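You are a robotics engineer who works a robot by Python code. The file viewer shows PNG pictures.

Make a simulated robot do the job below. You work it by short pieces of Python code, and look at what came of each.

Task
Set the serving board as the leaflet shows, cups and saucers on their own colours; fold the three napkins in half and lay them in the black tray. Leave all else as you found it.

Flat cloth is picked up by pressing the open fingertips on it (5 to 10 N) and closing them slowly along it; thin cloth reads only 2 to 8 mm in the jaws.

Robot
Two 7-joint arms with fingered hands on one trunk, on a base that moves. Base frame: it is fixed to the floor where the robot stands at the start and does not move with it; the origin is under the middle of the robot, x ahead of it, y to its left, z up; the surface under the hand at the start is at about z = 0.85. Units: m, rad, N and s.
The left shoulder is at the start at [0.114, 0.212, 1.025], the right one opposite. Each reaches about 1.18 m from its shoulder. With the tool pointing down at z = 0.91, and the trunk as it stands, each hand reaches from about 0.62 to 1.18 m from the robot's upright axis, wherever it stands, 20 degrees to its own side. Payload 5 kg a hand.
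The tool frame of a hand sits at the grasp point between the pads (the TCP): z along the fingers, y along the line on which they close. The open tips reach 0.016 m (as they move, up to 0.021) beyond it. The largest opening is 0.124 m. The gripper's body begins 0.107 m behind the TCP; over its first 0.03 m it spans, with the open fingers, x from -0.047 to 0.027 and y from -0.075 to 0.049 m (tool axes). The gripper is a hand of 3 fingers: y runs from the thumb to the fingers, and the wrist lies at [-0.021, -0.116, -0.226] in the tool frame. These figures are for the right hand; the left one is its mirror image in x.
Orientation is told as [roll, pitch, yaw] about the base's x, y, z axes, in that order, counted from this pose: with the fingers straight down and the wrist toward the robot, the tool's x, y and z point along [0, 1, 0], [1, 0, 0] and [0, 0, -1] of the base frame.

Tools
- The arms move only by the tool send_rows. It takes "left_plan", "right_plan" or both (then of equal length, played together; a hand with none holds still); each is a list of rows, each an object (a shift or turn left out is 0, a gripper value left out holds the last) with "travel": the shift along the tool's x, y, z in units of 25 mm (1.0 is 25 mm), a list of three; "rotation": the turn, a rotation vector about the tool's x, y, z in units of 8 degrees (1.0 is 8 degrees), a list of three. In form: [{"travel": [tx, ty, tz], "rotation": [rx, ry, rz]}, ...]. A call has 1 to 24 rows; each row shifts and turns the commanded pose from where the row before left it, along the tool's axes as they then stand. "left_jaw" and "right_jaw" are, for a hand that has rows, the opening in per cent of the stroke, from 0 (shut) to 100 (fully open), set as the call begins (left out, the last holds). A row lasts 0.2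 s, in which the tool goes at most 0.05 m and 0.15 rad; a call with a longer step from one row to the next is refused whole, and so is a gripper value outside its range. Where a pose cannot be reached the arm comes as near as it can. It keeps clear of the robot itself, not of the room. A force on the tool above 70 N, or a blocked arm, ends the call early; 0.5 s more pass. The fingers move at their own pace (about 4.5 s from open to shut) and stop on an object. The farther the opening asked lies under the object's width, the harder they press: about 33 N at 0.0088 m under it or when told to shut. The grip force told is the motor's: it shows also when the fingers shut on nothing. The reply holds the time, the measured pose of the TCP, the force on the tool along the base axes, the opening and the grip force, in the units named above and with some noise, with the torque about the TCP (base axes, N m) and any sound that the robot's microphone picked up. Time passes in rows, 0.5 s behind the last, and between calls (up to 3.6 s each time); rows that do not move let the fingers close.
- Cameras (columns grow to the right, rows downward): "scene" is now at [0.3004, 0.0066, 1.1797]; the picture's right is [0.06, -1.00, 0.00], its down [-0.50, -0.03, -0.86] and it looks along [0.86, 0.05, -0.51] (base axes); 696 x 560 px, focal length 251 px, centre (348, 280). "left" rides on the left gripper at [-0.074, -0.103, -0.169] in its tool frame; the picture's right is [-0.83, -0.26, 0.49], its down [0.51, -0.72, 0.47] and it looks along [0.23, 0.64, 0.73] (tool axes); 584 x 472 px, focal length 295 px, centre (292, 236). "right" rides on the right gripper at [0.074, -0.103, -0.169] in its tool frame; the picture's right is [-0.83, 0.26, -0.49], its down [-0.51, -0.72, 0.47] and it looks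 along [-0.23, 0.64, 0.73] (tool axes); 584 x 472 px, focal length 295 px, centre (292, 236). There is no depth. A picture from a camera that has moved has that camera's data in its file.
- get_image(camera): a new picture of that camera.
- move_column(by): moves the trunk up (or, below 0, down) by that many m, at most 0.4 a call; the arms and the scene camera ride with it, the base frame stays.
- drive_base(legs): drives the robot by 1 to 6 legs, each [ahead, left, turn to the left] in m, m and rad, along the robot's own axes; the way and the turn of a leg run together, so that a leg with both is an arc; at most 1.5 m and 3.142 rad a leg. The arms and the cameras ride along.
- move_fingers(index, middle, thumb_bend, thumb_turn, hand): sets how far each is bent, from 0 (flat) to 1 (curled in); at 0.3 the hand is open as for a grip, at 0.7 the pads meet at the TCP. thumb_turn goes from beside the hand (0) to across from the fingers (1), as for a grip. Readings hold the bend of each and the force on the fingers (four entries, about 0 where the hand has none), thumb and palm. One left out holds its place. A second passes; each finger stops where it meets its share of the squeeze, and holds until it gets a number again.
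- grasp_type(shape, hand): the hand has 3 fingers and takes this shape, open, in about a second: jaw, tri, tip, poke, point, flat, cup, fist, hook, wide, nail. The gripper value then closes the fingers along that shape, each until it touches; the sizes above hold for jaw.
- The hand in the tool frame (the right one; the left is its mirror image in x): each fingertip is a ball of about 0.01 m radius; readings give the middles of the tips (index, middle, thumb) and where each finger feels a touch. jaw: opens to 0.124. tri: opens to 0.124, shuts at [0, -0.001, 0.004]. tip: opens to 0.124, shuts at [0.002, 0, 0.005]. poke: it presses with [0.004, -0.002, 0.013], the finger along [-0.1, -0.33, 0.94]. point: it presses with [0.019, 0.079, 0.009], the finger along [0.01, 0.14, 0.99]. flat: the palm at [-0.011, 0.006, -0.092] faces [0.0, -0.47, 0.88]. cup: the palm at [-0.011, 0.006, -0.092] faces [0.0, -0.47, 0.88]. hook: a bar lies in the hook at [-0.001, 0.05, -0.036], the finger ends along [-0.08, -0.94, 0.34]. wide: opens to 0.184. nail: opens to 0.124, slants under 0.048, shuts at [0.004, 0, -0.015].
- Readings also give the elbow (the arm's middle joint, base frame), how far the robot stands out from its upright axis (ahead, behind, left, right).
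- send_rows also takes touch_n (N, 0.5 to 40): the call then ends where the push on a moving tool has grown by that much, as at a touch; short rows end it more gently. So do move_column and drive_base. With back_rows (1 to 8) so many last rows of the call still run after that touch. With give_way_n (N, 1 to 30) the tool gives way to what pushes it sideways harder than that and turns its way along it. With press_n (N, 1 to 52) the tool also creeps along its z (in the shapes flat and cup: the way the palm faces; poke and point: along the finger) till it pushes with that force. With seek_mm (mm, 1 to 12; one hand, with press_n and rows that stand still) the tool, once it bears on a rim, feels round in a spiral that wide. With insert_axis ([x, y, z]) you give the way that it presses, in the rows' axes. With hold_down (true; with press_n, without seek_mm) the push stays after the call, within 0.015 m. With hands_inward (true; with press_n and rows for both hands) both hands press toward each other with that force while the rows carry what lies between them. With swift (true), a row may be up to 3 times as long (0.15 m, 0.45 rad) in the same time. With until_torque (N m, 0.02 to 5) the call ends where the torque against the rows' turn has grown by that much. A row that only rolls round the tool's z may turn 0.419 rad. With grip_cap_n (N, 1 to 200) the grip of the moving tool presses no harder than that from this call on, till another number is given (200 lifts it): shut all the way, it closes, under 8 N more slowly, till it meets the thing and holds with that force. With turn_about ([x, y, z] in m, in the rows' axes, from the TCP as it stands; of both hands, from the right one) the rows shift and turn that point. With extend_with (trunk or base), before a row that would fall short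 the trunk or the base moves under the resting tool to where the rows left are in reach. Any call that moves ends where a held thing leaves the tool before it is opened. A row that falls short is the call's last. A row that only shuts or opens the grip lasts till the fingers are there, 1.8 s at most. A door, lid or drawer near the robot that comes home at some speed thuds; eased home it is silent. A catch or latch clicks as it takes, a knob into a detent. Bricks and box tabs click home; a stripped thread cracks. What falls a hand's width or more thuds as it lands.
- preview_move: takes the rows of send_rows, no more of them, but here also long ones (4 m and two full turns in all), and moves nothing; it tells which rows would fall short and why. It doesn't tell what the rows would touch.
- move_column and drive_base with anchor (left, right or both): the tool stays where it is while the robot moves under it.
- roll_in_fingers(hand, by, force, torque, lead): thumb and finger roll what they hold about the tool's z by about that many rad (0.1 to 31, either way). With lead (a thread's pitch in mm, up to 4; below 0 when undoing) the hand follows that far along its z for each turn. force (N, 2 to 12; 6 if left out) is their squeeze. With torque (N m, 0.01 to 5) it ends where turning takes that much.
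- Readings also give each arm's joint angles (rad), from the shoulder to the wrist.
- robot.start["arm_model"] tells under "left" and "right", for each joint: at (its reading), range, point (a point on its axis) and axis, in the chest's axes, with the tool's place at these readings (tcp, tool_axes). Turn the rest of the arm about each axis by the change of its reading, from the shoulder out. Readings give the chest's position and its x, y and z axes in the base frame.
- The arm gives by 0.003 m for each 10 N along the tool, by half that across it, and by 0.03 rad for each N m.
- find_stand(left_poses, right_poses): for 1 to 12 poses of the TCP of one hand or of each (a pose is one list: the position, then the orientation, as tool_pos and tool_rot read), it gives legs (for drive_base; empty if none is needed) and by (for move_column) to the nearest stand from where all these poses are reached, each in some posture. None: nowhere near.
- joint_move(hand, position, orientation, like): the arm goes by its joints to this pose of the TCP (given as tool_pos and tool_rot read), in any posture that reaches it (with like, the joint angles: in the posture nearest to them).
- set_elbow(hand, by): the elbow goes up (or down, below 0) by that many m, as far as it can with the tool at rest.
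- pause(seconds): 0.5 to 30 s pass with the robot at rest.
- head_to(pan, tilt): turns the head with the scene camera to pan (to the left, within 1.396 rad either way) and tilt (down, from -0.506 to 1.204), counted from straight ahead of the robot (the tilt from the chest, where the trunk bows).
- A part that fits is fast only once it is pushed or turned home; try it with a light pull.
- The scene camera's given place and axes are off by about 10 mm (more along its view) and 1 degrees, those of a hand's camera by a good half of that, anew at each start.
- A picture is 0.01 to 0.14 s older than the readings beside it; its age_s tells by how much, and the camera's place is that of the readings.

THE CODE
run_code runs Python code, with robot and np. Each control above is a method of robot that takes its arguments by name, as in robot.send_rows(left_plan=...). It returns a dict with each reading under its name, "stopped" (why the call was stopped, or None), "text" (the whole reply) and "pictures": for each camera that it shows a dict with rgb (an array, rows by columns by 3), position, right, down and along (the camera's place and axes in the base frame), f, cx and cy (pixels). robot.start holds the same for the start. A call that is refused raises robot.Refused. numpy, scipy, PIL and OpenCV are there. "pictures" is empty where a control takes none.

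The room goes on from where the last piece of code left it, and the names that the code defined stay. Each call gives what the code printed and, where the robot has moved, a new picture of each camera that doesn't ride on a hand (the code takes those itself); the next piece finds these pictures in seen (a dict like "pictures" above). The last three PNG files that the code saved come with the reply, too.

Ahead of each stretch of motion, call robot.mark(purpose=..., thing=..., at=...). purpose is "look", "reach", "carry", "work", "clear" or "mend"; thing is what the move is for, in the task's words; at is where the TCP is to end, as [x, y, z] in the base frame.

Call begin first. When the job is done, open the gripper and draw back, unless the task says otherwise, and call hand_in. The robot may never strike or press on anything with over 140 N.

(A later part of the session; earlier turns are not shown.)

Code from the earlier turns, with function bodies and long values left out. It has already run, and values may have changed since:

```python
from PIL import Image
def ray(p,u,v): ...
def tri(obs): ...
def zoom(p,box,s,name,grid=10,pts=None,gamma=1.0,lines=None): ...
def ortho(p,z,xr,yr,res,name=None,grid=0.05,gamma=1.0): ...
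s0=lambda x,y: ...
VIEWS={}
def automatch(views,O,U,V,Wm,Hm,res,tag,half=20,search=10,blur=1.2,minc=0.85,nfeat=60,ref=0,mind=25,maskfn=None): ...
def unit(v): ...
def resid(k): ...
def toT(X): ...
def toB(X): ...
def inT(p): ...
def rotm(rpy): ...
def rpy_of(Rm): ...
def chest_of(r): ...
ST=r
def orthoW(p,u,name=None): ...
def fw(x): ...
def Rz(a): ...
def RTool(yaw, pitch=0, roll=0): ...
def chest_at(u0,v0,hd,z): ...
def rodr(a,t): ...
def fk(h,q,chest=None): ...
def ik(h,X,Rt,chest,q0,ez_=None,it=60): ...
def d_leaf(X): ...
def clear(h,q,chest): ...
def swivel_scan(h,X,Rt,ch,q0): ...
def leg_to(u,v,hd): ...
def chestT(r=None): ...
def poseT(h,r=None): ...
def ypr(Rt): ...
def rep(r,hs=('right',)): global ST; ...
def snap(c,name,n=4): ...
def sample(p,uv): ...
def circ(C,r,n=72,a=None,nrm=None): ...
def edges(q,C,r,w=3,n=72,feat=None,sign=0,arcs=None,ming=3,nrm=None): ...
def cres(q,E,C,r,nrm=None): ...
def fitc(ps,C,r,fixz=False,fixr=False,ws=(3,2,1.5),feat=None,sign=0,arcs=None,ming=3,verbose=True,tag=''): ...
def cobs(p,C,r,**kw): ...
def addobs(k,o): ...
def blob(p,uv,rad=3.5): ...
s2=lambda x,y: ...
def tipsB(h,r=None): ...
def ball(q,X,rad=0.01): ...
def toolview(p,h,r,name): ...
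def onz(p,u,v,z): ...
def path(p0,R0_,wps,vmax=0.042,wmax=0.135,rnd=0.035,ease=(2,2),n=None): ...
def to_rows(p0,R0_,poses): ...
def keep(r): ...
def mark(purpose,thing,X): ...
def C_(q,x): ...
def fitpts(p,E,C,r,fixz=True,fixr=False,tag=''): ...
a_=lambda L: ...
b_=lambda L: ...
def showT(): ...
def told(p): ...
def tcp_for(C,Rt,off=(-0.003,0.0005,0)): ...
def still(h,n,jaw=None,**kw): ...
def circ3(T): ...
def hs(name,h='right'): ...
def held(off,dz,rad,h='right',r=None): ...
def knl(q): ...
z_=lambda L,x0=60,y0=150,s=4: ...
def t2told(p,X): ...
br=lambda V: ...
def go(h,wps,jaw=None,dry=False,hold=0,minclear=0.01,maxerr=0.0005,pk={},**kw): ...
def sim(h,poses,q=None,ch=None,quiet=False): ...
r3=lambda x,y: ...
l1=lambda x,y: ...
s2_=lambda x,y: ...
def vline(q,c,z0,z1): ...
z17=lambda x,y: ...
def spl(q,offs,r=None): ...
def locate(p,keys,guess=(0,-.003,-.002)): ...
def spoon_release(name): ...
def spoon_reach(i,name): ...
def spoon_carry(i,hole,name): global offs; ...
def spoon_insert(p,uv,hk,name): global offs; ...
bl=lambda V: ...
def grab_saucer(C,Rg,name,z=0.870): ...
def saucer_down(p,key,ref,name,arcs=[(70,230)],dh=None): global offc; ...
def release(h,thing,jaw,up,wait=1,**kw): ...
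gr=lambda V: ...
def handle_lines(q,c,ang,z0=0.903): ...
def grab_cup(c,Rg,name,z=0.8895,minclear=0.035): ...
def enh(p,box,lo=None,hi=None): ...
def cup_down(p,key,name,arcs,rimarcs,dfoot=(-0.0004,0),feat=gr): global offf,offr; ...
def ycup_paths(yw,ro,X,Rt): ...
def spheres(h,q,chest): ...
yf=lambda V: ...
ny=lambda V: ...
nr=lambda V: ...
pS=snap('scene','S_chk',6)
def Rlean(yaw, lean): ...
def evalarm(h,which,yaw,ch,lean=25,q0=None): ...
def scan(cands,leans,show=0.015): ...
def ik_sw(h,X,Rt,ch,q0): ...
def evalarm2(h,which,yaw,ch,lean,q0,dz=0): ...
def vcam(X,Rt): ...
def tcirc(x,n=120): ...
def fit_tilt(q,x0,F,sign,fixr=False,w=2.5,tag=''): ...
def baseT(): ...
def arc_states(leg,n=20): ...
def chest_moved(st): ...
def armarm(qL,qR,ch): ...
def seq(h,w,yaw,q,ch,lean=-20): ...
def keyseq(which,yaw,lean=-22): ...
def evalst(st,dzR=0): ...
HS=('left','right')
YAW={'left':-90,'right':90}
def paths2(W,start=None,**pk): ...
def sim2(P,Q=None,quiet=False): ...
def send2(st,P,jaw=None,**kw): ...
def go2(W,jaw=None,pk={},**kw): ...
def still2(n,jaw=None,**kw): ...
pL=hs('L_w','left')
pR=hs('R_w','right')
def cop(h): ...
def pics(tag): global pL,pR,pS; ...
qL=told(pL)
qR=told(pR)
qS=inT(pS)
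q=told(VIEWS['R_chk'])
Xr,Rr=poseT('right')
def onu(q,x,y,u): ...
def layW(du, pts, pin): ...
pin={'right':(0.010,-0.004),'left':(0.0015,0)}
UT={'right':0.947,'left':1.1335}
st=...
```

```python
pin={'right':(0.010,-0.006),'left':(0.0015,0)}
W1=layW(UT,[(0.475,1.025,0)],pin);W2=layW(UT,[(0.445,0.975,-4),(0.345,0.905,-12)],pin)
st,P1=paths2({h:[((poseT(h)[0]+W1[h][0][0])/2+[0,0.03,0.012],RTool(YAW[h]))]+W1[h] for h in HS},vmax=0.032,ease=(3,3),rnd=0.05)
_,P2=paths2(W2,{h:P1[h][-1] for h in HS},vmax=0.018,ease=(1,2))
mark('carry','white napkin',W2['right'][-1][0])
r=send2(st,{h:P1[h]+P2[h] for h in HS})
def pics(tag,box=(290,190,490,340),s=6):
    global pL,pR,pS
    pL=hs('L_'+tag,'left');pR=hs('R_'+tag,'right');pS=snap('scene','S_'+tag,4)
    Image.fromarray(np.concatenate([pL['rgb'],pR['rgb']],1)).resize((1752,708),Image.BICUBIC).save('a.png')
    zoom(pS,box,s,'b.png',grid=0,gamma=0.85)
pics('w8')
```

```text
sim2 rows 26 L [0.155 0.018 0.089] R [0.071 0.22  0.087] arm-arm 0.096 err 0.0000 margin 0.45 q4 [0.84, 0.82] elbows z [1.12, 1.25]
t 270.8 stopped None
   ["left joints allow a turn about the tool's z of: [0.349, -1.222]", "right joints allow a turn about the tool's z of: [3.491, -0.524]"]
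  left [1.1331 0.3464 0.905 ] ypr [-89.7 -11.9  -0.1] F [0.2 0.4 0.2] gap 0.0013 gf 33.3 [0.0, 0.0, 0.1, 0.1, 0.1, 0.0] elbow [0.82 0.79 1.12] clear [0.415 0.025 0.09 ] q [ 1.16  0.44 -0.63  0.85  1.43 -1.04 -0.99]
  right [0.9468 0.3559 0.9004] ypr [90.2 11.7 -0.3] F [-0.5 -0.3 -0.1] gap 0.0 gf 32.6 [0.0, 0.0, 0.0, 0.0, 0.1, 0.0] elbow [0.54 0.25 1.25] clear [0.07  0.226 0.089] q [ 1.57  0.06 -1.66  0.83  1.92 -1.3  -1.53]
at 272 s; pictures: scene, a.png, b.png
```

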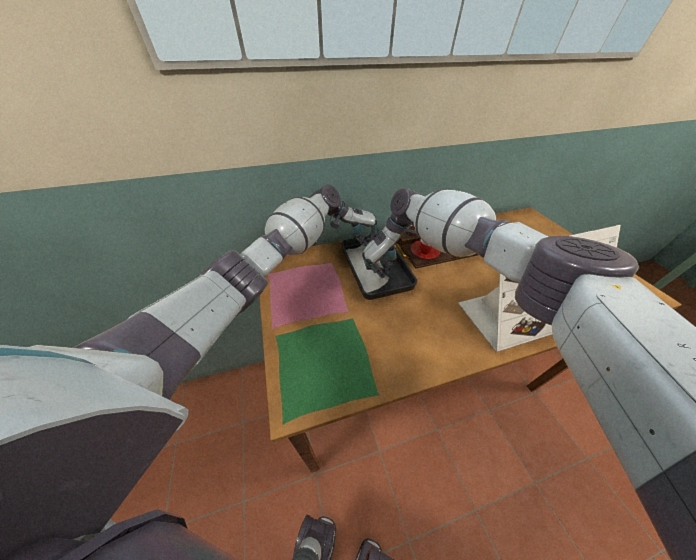

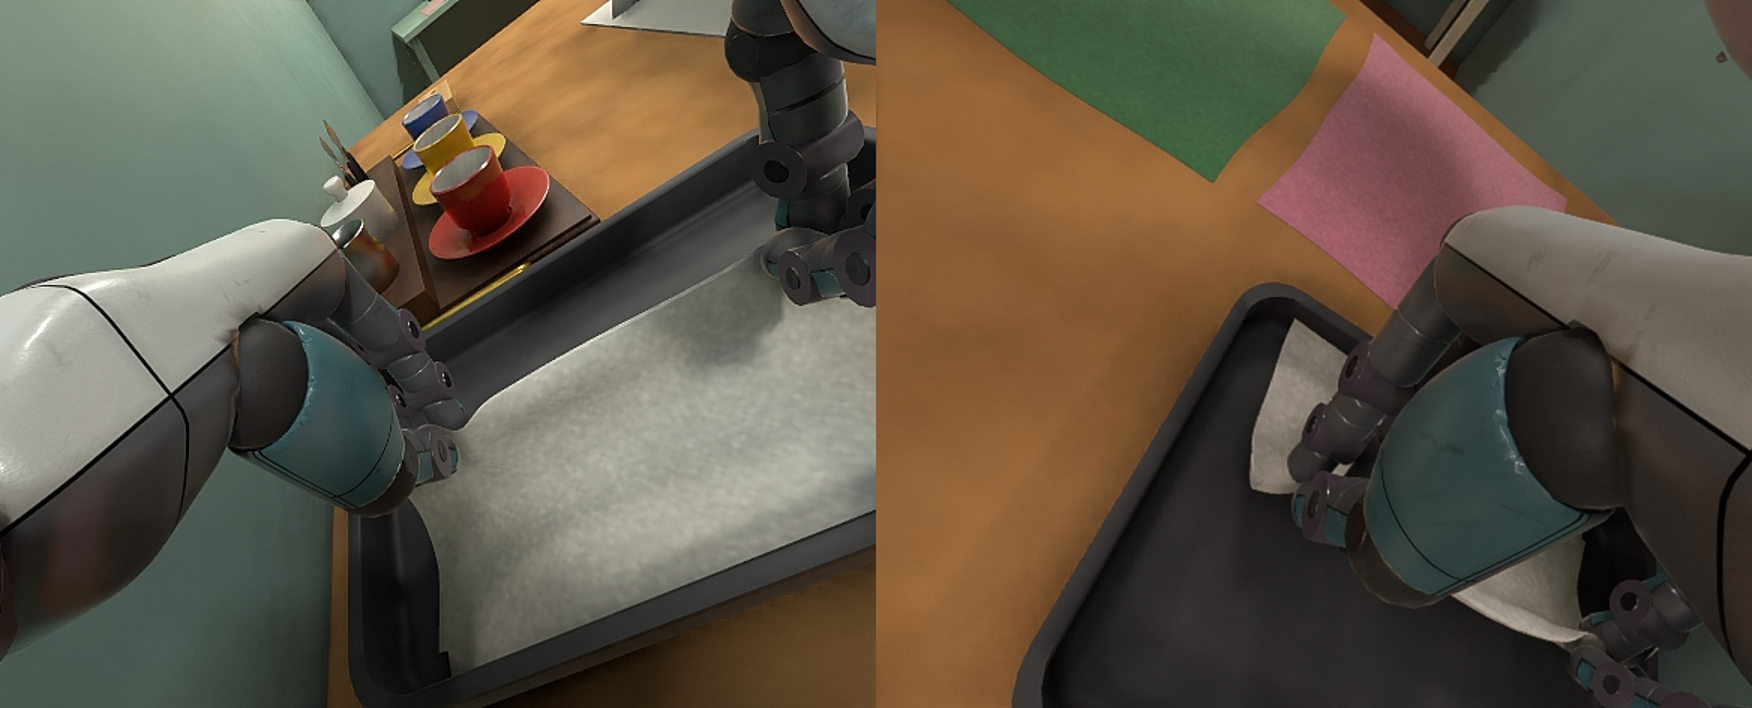

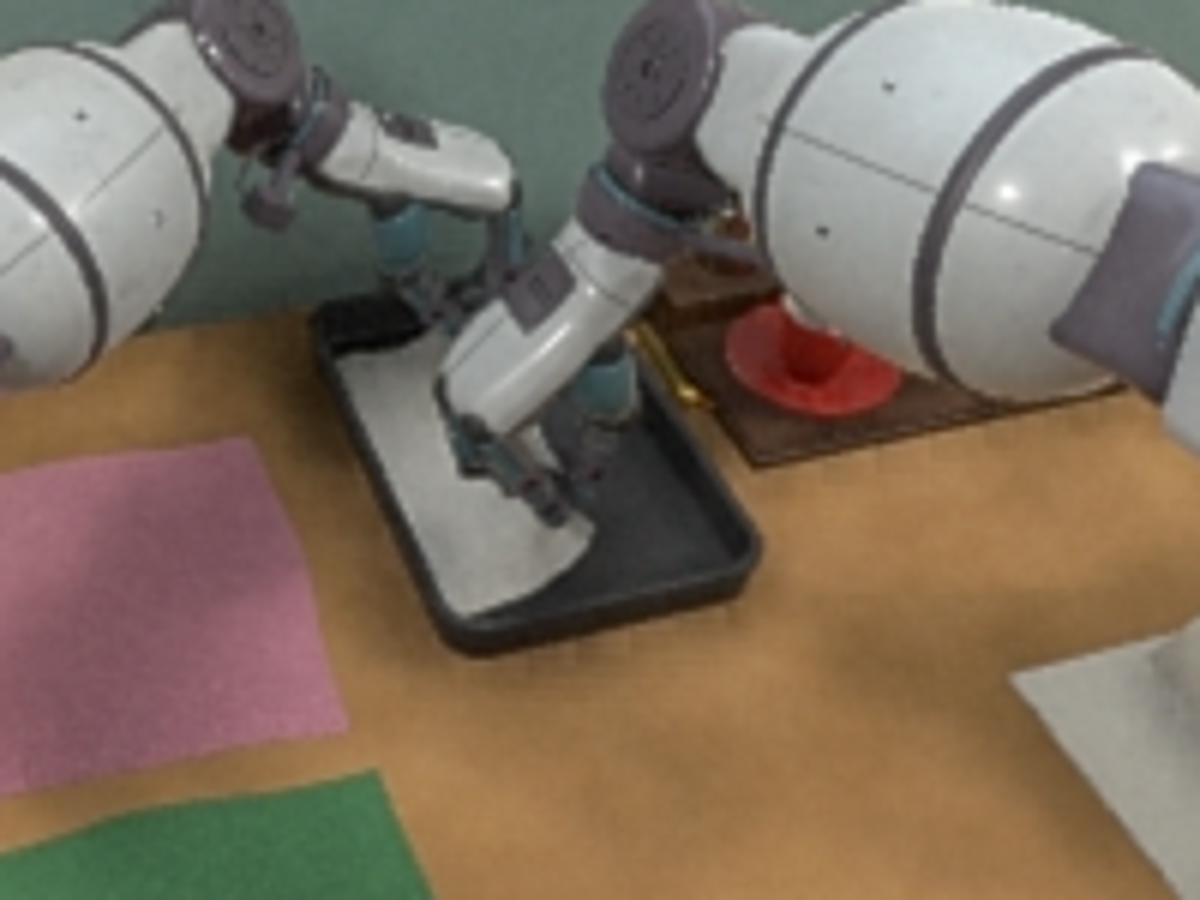

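```python
W=layW(UT,[(0.31,0.884,-13),(0.291,0.877,-14)],pin)
mark('carry','white napkin',W['right'][-1][0])
r=go2(W,pk=dict(vmax=0.014,ease=(1,2),rnd=0.015))
for h in HS:print(ST[h+'_fingertips'])
pics('w9')
```

```text
sim2 rows 6 L [0.406 0.025 0.059] R [0.043 0.224 0.057] arm-arm 0.099 err 0.0000 margin 0.43 q4 [0.61, 0.67] elbows z [1.13, 1.23]
t 273.7 stopped None
   ["left joints allow a turn about the tool's z of: [0.175, -1.222]", "right joints allow a turn about the tool's z of: [3.316, -0.349]"]
  left [1.1331 0.2927 0.8767] ypr [-90.4 -13.8  -0.2] F [0.2 0.4 2.1] gap 0.0 gf 33.2 [0.0, 0.0, 0.0, 0.0, 0.1, 0.1] elbow [0.81 0.72 1.13] clear [0.405 0.026 0.059] q [ 1.23  0.3  -0.61  0.59  1.45 -1.   -1.16]
  right [0.9467 0.3018 0.8707] ypr [89.9 14.1  0.2] F [-0.1  0.3 -0.4] gap 0.0 gf 33.0 [0.1, 0.1, 0.0, 0.0, 0.0, 0.0] elbow [0.54 0.27 1.24] clear [0.044 0.224 0.056] q [ 1.55  0.03 -1.68  0.67  1.92 -1.32 -1.64]
[[-0.0112, 0.0093, 0.0055], [0.0165, 0.0072, 0.0036], [-0.0014, -0.0077, 0.0021]]
[[0.008, -0.0017, 0.0027], [-0.0155, -0.0052, 0.0009], [-0.0001, -0.0146, 0.0023]]
at 274 s; pictures: scene, a.png, b.png
```

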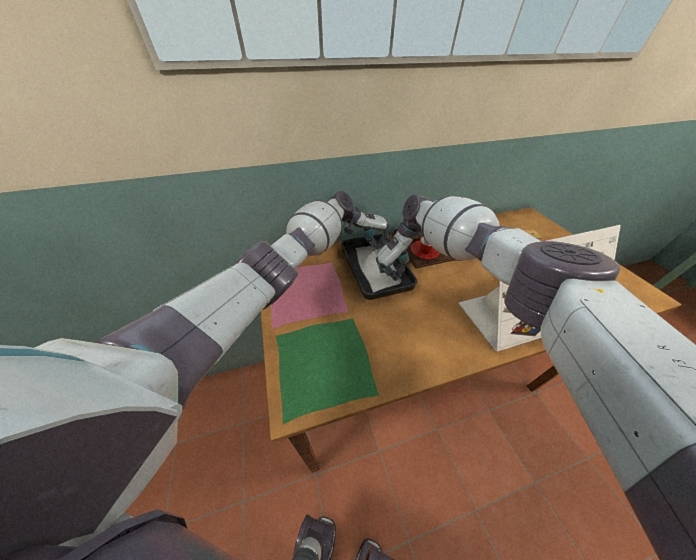

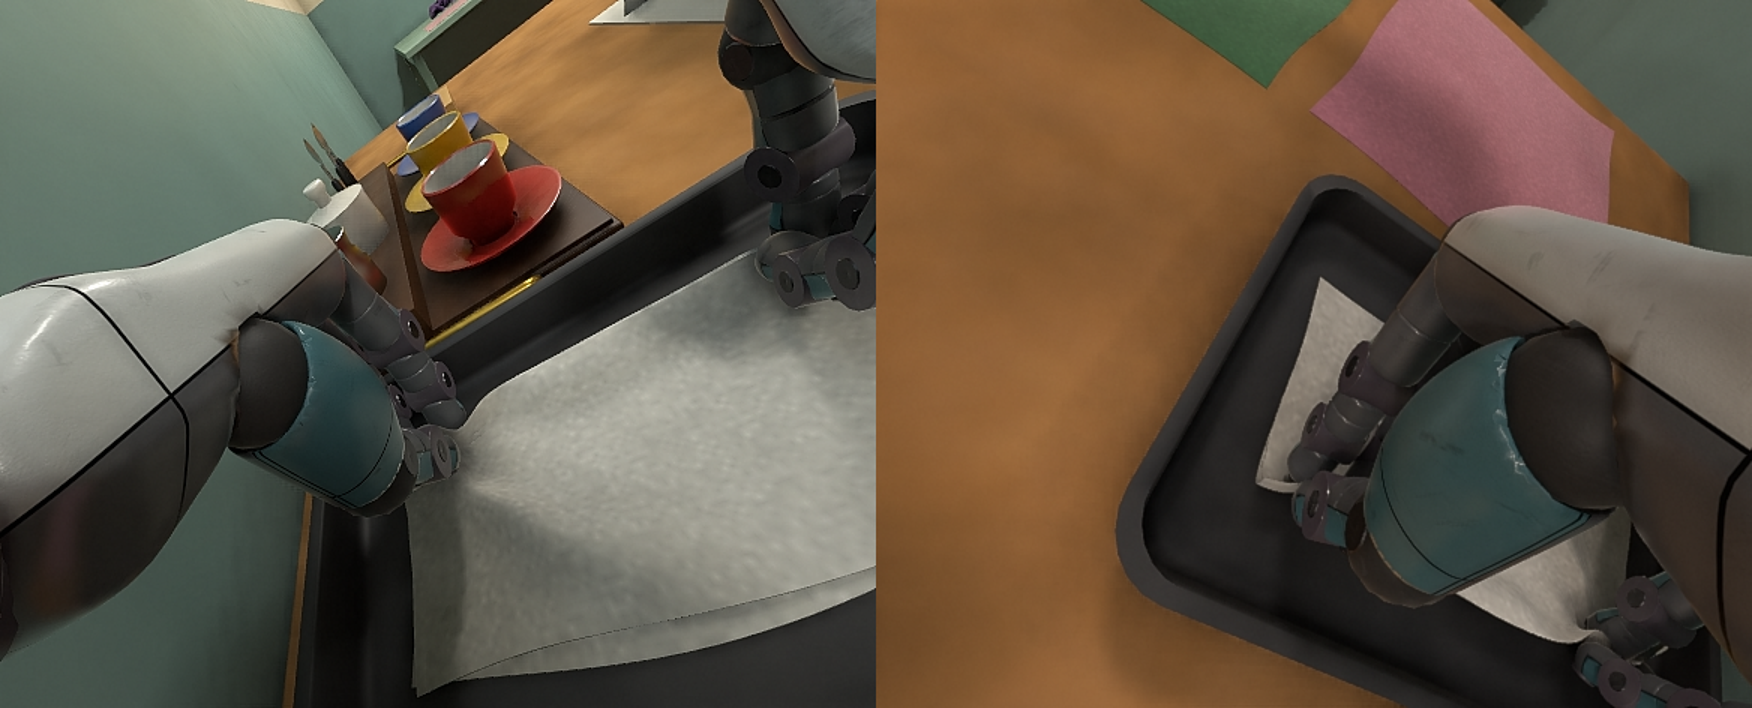

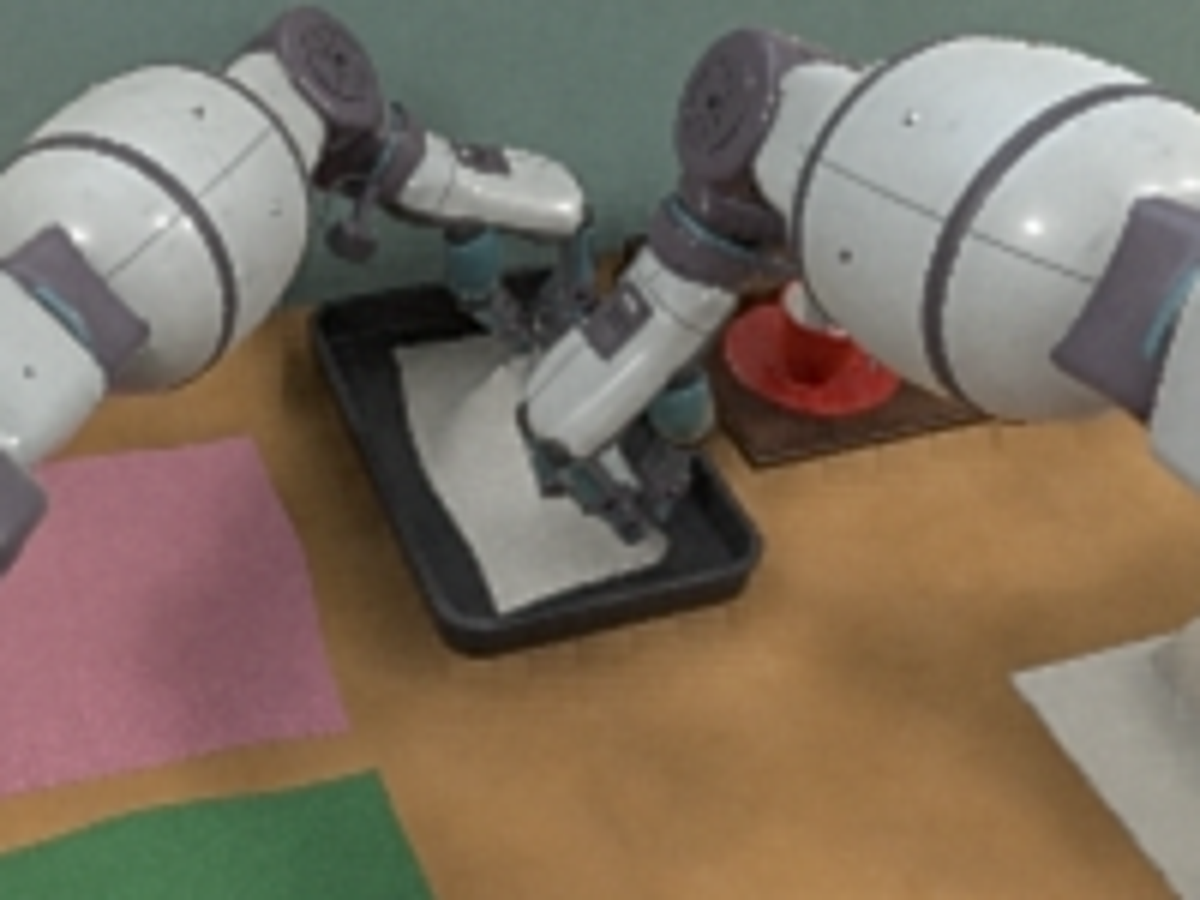

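```python
def release2(thing,jaw=40,up=0.085):
    st={h:poseT(h) for h in HS};P={}
    for h in HS:
        X,Rt=st[h];P[h]=[(X+[0,0,z],Rt) for z in(0.002,0.004,0.006,0.010)]
        P[h]+=path(*P[h][-1],[(X+[0,0.004,0.04],Rt),(X+[0,0.03,up],Rlean(YAW[h],-8))],vmax=0.022,ease=(2,0),rnd=0.02,n=6)
    mark('clear',thing,P['right'][-1][0]);return send2(st,P,jaw=jaw)
r=release2('white napkin');pics('w10')
```

```text
sim2 rows 10 L [0.391 0.021 0.061] R [0.045 0.224 0.059] arm-arm 0.100 err 0.0000 margin 0.43 q4 [0.85, 0.81] elbows z [1.15, 1.27]
t 276.1 stopped None
   ["left joints allow a turn about the tool's z of: [0.349, -1.222]", "right joints allow a turn about the tool's z of: [3.84, -0.524]"]
  left [1.1322 0.3228 0.9612] ypr [-89.9  -8.5   0.3] F [0.2 0.3 0.2] gap 0.0491 gf 0.3 [0.0, 0.0, 0.0, 0.0, 0.0, 0.0] elbow [0.83 0.77 1.15] clear [0.39  0.024 0.149] q [ 1.25  0.42 -0.7   0.86  1.38 -1.1  -0.87]
  right [0.9463 0.3309 0.956 ] ypr [89.8  8.1  0. ] F [-0.3 -0.5 -0.5] gap 0.0496 gf 0.1 [0.0, 0.0, 0.0, 0.0, 0.0, 0.0] elbow [0.53 0.24 1.27] clear [0.07  0.228 0.147] q [ 1.62  0.09 -1.63  0.82  2.01 -1.37 -1.56]
at 276 s; pictures: scene, a.png, b.png
```

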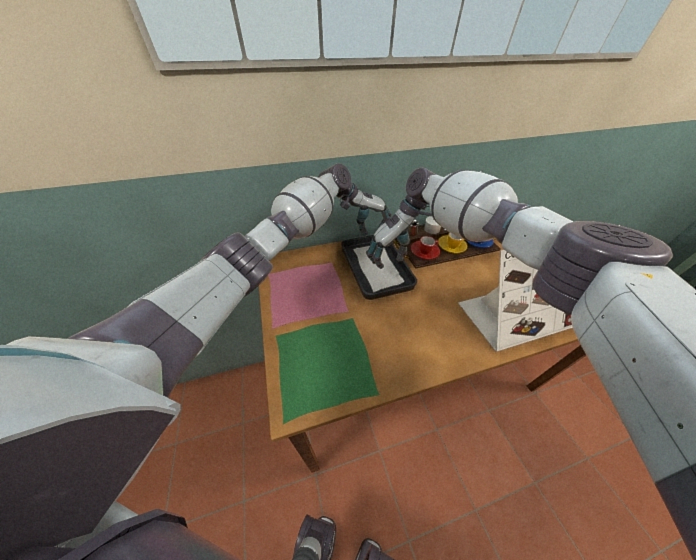

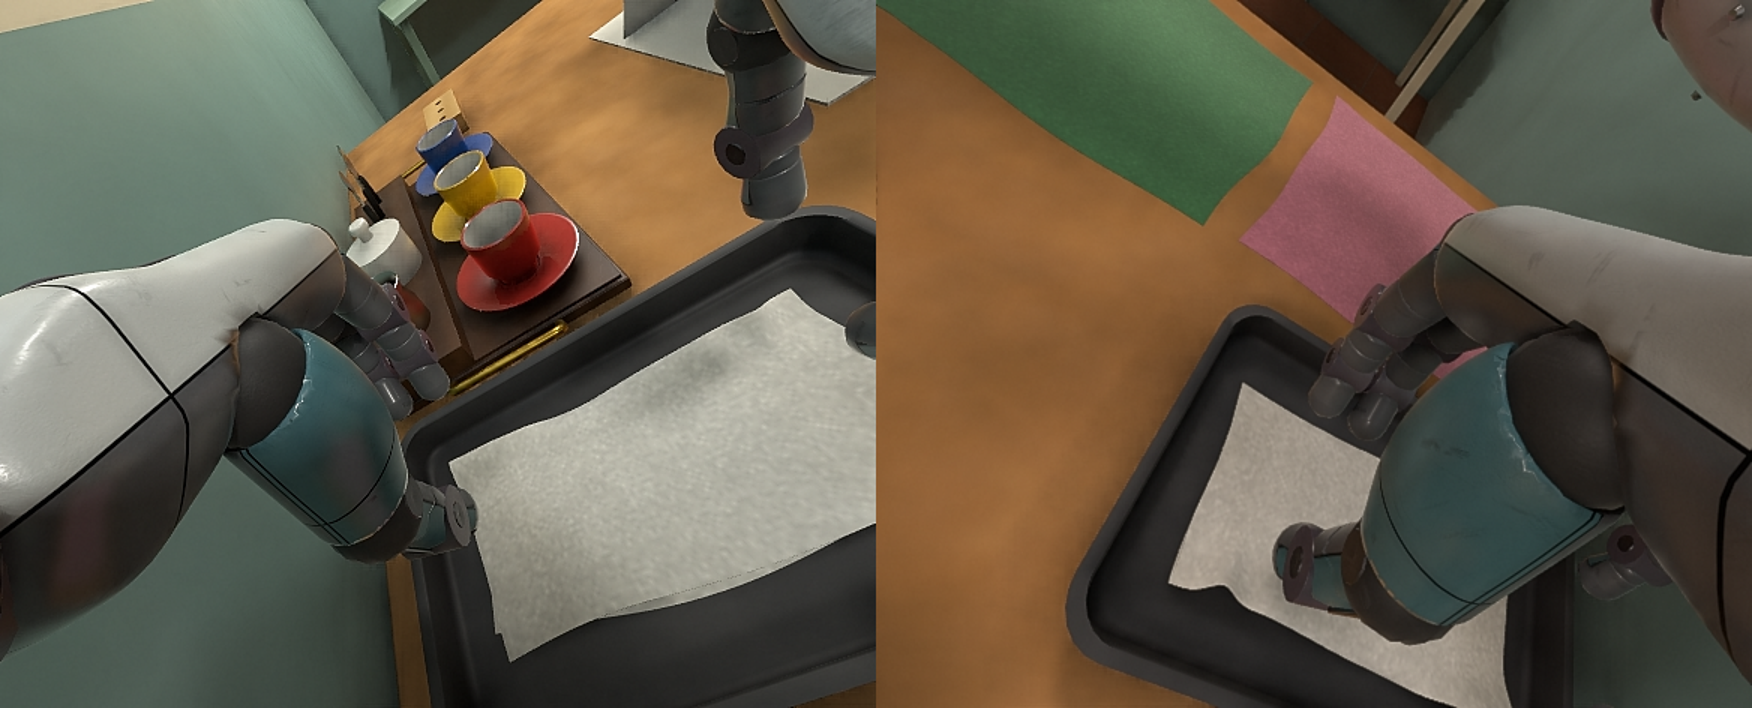

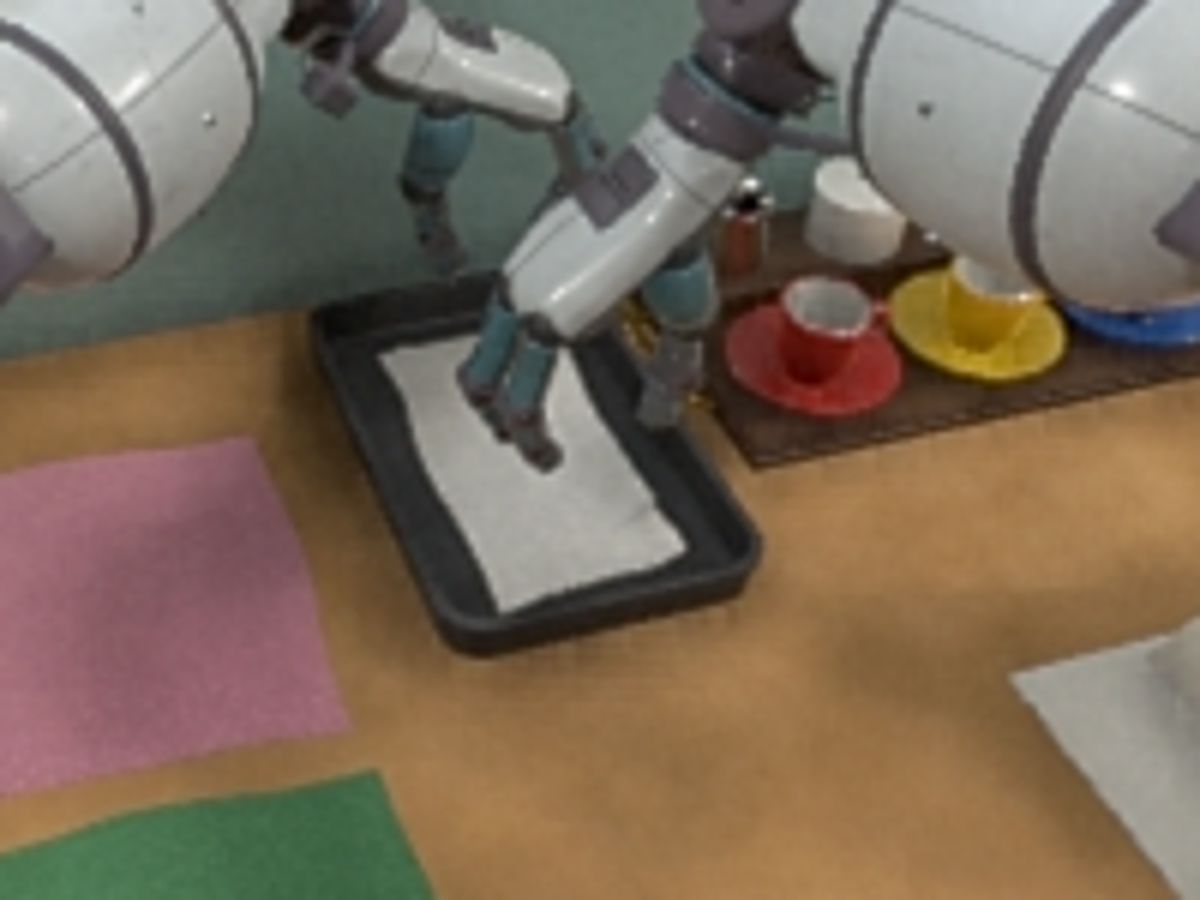

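```python
ortho(told(pL),0.855,(0.87,1.23),(0.22,0.46),0.0005,'b.png',grid=0.02,gamma=0.8);ortho(told(pR),0.851,(0.87,1.23),(0.22,0.46),0.0005,'c.png',grid=0.02,gamma=0.8)
Image.fromarray(np.concatenate([np.array(Image.open('b.png')),np.array(Image.open('c.png'))],1)).save('c.png')
Wp={'right':np.array([0.897,0.6245,0.905]),'left':np.array([1.084,0.6205,0.909])}
Rn={'right':RTool(88.5,0.1,0),'left':RTool(-91.5,-0.6,0)}
mark('reach','pink napkin',Wp['right'])
r=go2({h:[(Wp[h]+[0,-0.04,0.055],Rn[h]),(Wp[h],Rn[h])] for h in HS},jaw=44,pk=dict(ease=(1,2)))
pL=hs('L_p','left');pR=hs('R_p','right')
ortho(told(pL),0.85,(0.83,1.18),(0.46,0.8),0.0005,'a.png',grid=0.05);ortho(told(pR),0.845,(0.83,1.18),(0.46,0.8),0.0005,'b.png',grid=0.05)
Image.fromarray(np.concatenate([np.array(Image.open('a.png')),np.array(Image.open('b.png'))],1)).save('b.png')
Image.fromarray(np.concatenate([pL['rgb'],pR['rgb']],1)).resize((1752,708),Image.BICUBIC).save('a.png')
Image.open('c.png').save('c.png')
print(ST['left_fingertips'],ST['right_fingertips'])
```

```text
sim2 rows 10 L [0.395 0.026 0.104] R [0.075 0.23  0.101] arm-arm 0.100 err 0.0000 margin 0.40 q4 [1.41, 1.23] elbows z [1.13, 1.22]
t 278.7 stopped None
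   ["left joints allow a turn about the tool's z of: [2.269, -2.094]", "right joints allow a turn about the tool's z of: [0.698, -1.396]"]
  left [1.084  0.6208 0.9091] ypr [-91.3  -0.5   0. ] F [-0.1 -0.1 -0.1] gap 0.0533 gf 0.0 [0.0, 0.0, 0.1, 0.0, 0.0, 0.0] elbow [0.79 1.04 1.13] clear [0.542 0.067 0.105] q [ 0.85  0.92 -0.58  1.41  1.52 -1.17 -0.85]
  right [0.8958 0.6243 0.9044] ypr [88.8  0.2 -0.1] F [ 0.  -0.3 -0.1] gap 0.0539 gf 0.0 [0.1, 0.1, 0.0, 0.0, 0.0, 0.0] elbow [0.55 0.28 1.22] clear [0.164 0.268 0.101] q [ 1.52  0.   -1.68  1.23  1.93 -1.03 -1.13]
[[-0.0088, 0.0373, 0.0049], [0.0161, 0.0363, 0.0053], [0.0004, -0.0379, 0.0037]] [[0.0078, 0.0373, 0.0055], [-0.015, 0.037, 0.0048], [-0.0006, -0.0377, 0.0029]]
at 279 s; pictures: scene, b.png, a.png, c.png
```

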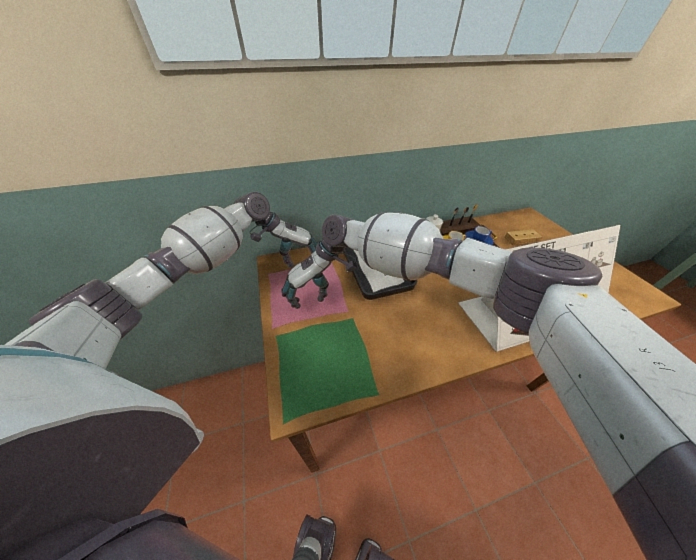

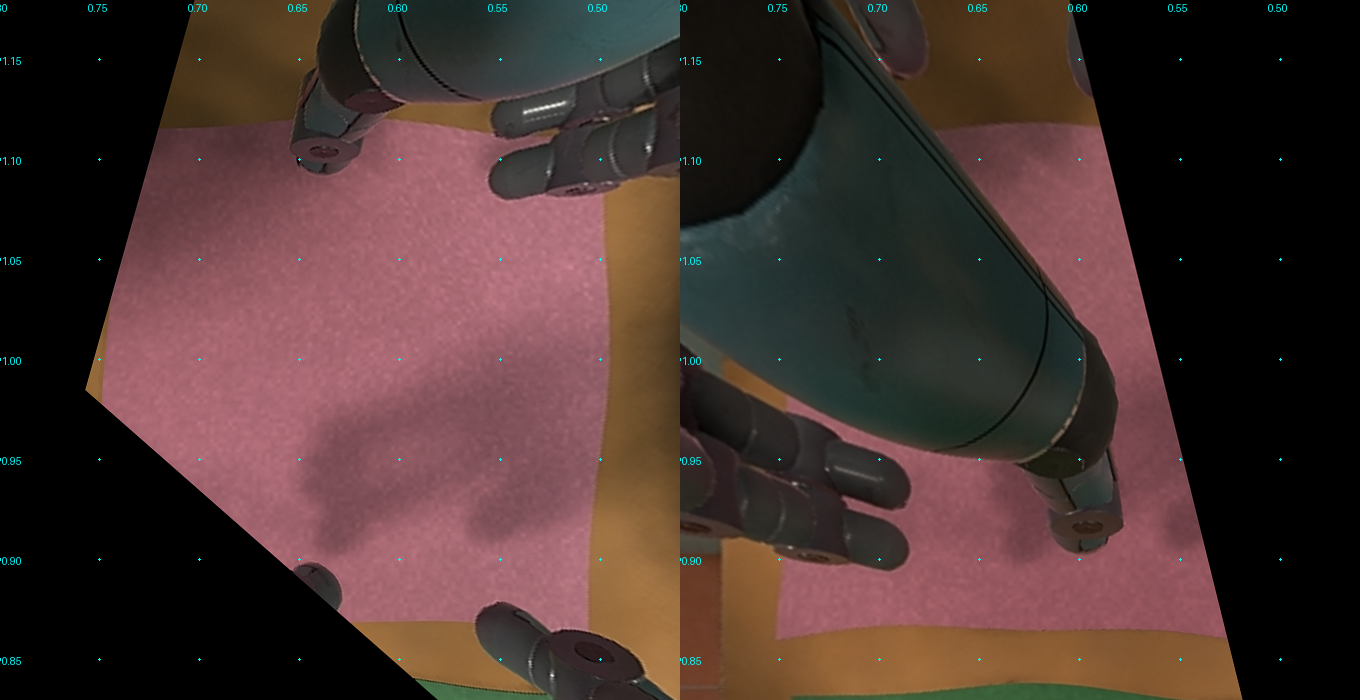

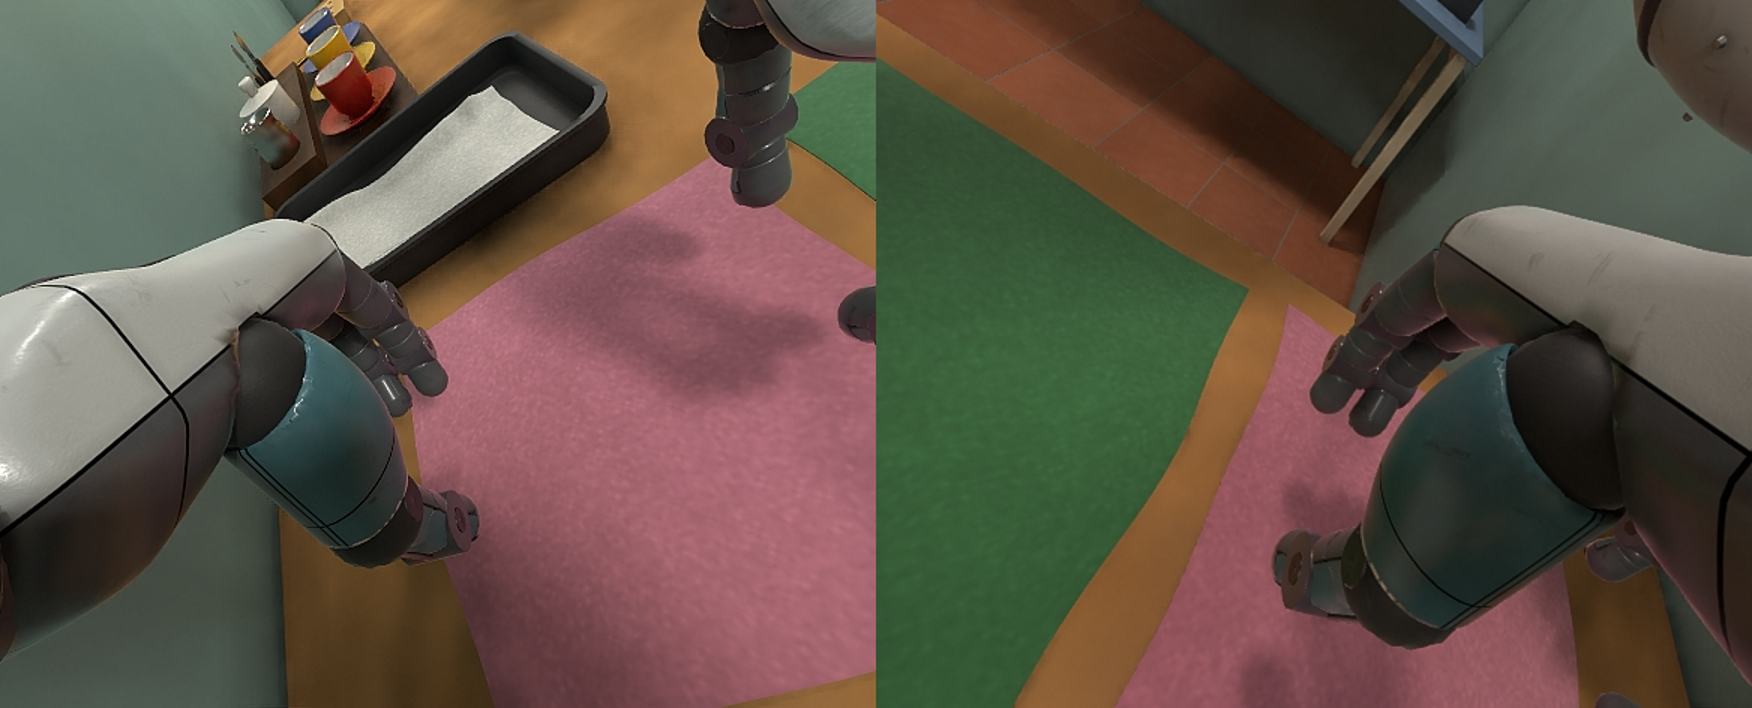

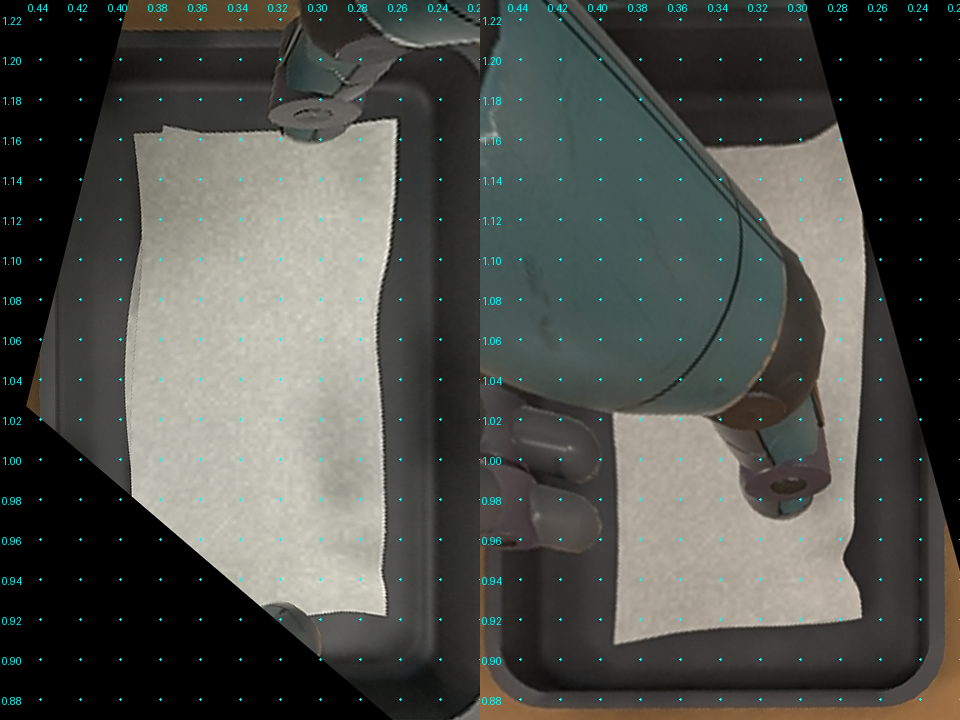

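```python
G={'right':np.array([0.897,0.6255,0.867]),'left':np.array([1.084,0.6215,0.8715])}
mark('reach','pink napkin',G['right'])
r=go2({h:[(G[h],Rn[h])] for h in HS},pk=dict(vmax=0.02,ease=(0,2)))
mark('work','pink napkin',G['right']-[0,0,0.004])
r=still2(3,press_n=6)
for h in HS:cop(h)
```

```text
sim2 rows 3 L [0.548 0.067 0.067] R [0.164 0.268 0.063] arm-arm 0.104 err 0.0000 margin 0.38 q4 [1.36, 1.18] elbows z [1.11, 1.2]
t 279.8 stopped None
   ["left joints allow a turn about the tool's z of: [2.269, -1.92]", "right joints allow a turn about the tool's z of: [0.698, -1.222]"]
  left [1.0842 0.6218 0.8722] ypr [-91.8  -0.5   0. ] F [0.1 0.5 0. ] gap 0.0533 gf 0.1 [0.1, 0.0, 0.1, 0.0, 0.0, 0.1] elbow [0.78 1.04 1.11] clear [0.553 0.066 0.069] q [ 0.82  0.9  -0.58  1.36  1.51 -1.14 -0.9 ]
  right [0.8968 0.6261 0.8678] ypr [88.3  0.1  0. ] F [-0.  -0.6 -0.2] gap 0.0539 gf 0.0 [0.0, 0.0, 0.2, 0.0, 0.0, 0.0] elbow [0.55 0.29 1.2 ] clear [0.164 0.269 0.064] q [ 1.48 -0.02 -1.7   1.18  1.92 -1.01 -1.17]
t 280.7 stopped None
   ["left joints allow a turn about the tool's z of: [2.269, -1.92]", "right joints allow a turn about the tool's z of: [0.698, -1.222]"]
  left [1.0842 0.6218 0.8679] ypr [-91.8  -0.5   0.1] F [1.  0.2 5.1] gap 0.0533 gf 0.1 [0.6, 0.0, 0.0, 0.0, 1.5, 0.0] elbow [0.78 1.04 1.11] clear [0.553 0.067 0.064] q [ 0.82  0.89 -0.58  1.35  1.51 -1.13 -0.91]
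  right [0.8971 0.6258 0.8616] ypr [88.3  0.1 -0.1] F [ 0.5 -1.   3.8] gap 0.054 gf 0.0 [0.4, 0.0, 0.0, 0.0, 0.1, 0.0] elbow [0.55 0.29 1.2 ] clear [0.165 0.27  0.058] q [ 1.47 -0.02 -1.7   1.17  1.92 -1.01 -1.18]
  tips left [[-0.0088, 0.0373, 0.0049], [0.0161, 0.0363, 0.0053], [0.0004, -0.0379, 0.0037]] [[-0.0144, 0.0391, 0.0161], None, [-0.0053, -0.0437, 0.0161]]
  tips right [[0.0078, 0.0373, 0.0055], [-0.015, 0.037, 0.0048], [-0.0006, -0.0377, 0.0029]] [[0.0133, 0.0385, 0.0165], None, None]
left F tool [ 1.  -0.2 -5.1] T [ 0.019 -0.058  0.02 ] centre of pressure x,y -0.014 -0.003
right F tool [-0.6 -1.  -3.8] T [-0.081 -0.003  0.03 ] centre of pressure x,y 0.002 0.025
at 281 s; pictures: scene
```

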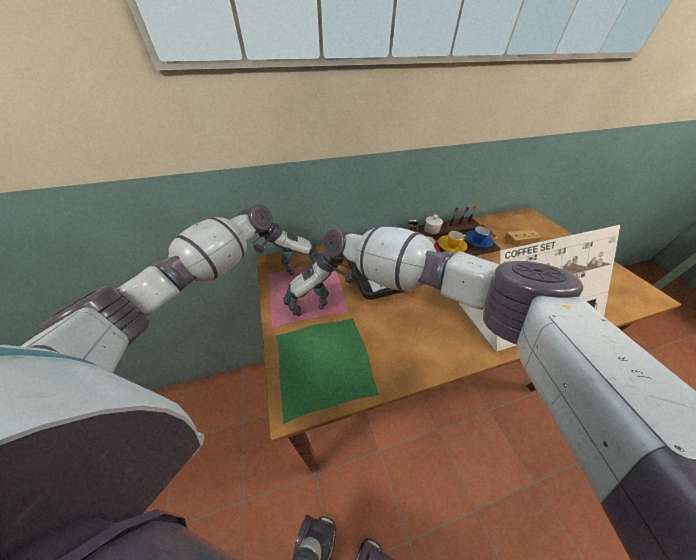

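```python
def gather(dp,n=7,jaw=14.0,press=7):
    a={}
    for h in HS:
        X,Rt=poseT(h);y=ypr(Rt)
        a[h+'_plan']=to_rows(X,RTool(y[0],0,0),[(X,RTool(y[0],dp[h],0))])+[{}]*(n-1);a[h+'_jaw']=jaw
    r=robot.send_rows(**a,press_n=press);rep(r,HS)
    for h in HS:print(r[h+'_fingertips'],r[h+'_bend'],r.get(h+'_touch'));cop(h)
    return r
r=gather({'left':0,'right':-0.4});pics('p1',(240,200,400,350),6)
```

```text
t 282.6 stopped None
   ["left joints allow a turn about the tool's z of: [2.269, -2.094]", "right joints allow a turn about the tool's z of: [0.698, -1.222]"]
  left [1.0835 0.6219 0.8661] ypr [-91.7  -0.6   0. ] F [ 0.2 -0.1  4.3] gap 0.012 gf 2.1 [0.0, 0.1, 0.0, 0.0, 1.0, 0.0] elbow [0.78 1.04 1.11] clear [0.555 0.068 0.062] q [ 0.82  0.89 -0.58  1.35  1.51 -1.13 -0.91]
  right [0.8974 0.6271 0.8602] ypr [88.3 -0.6 -0.2] F [2.1 2.1 8. ] gap 0.0095 gf 4.4 [6.1, 0.0, 0.0, 0.1, 0.0, 0.0] elbow [0.54 0.29 1.19] clear [0.164 0.27  0.055] q [ 1.46 -0.02 -1.69  1.17  1.92 -1.   -1.18]
[[-0.0078, 0.0093, 0.0026], [0.0162, 0.0128, 0.003], [-0.001, -0.0097, 0.0005]] [0.71, 0.69, 0.67, 1.0] [None, None, [-0.0046, -0.013, 0.0142]]
left F tool [ 0.2  0.2 -4.3] T [-0.054  0.022 -0.01 ] centre of pressure x,y 0.004 0.012
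[[0.0078, 0.0091, 0.0028], [-0.016, 0.009, 0.0025], [0.0003, -0.009, 0.0017]] [0.71, 0.71, 0.67, 1.0] [[0.0136, 0.0097, 0.0154], None, None]
right F tool [-2.1  2.3 -8. ] T [-0.156  0.025  0.091] centre of pressure x,y 0.007 0.015
at 283 s; pictures: scene, a.png, b.png
```

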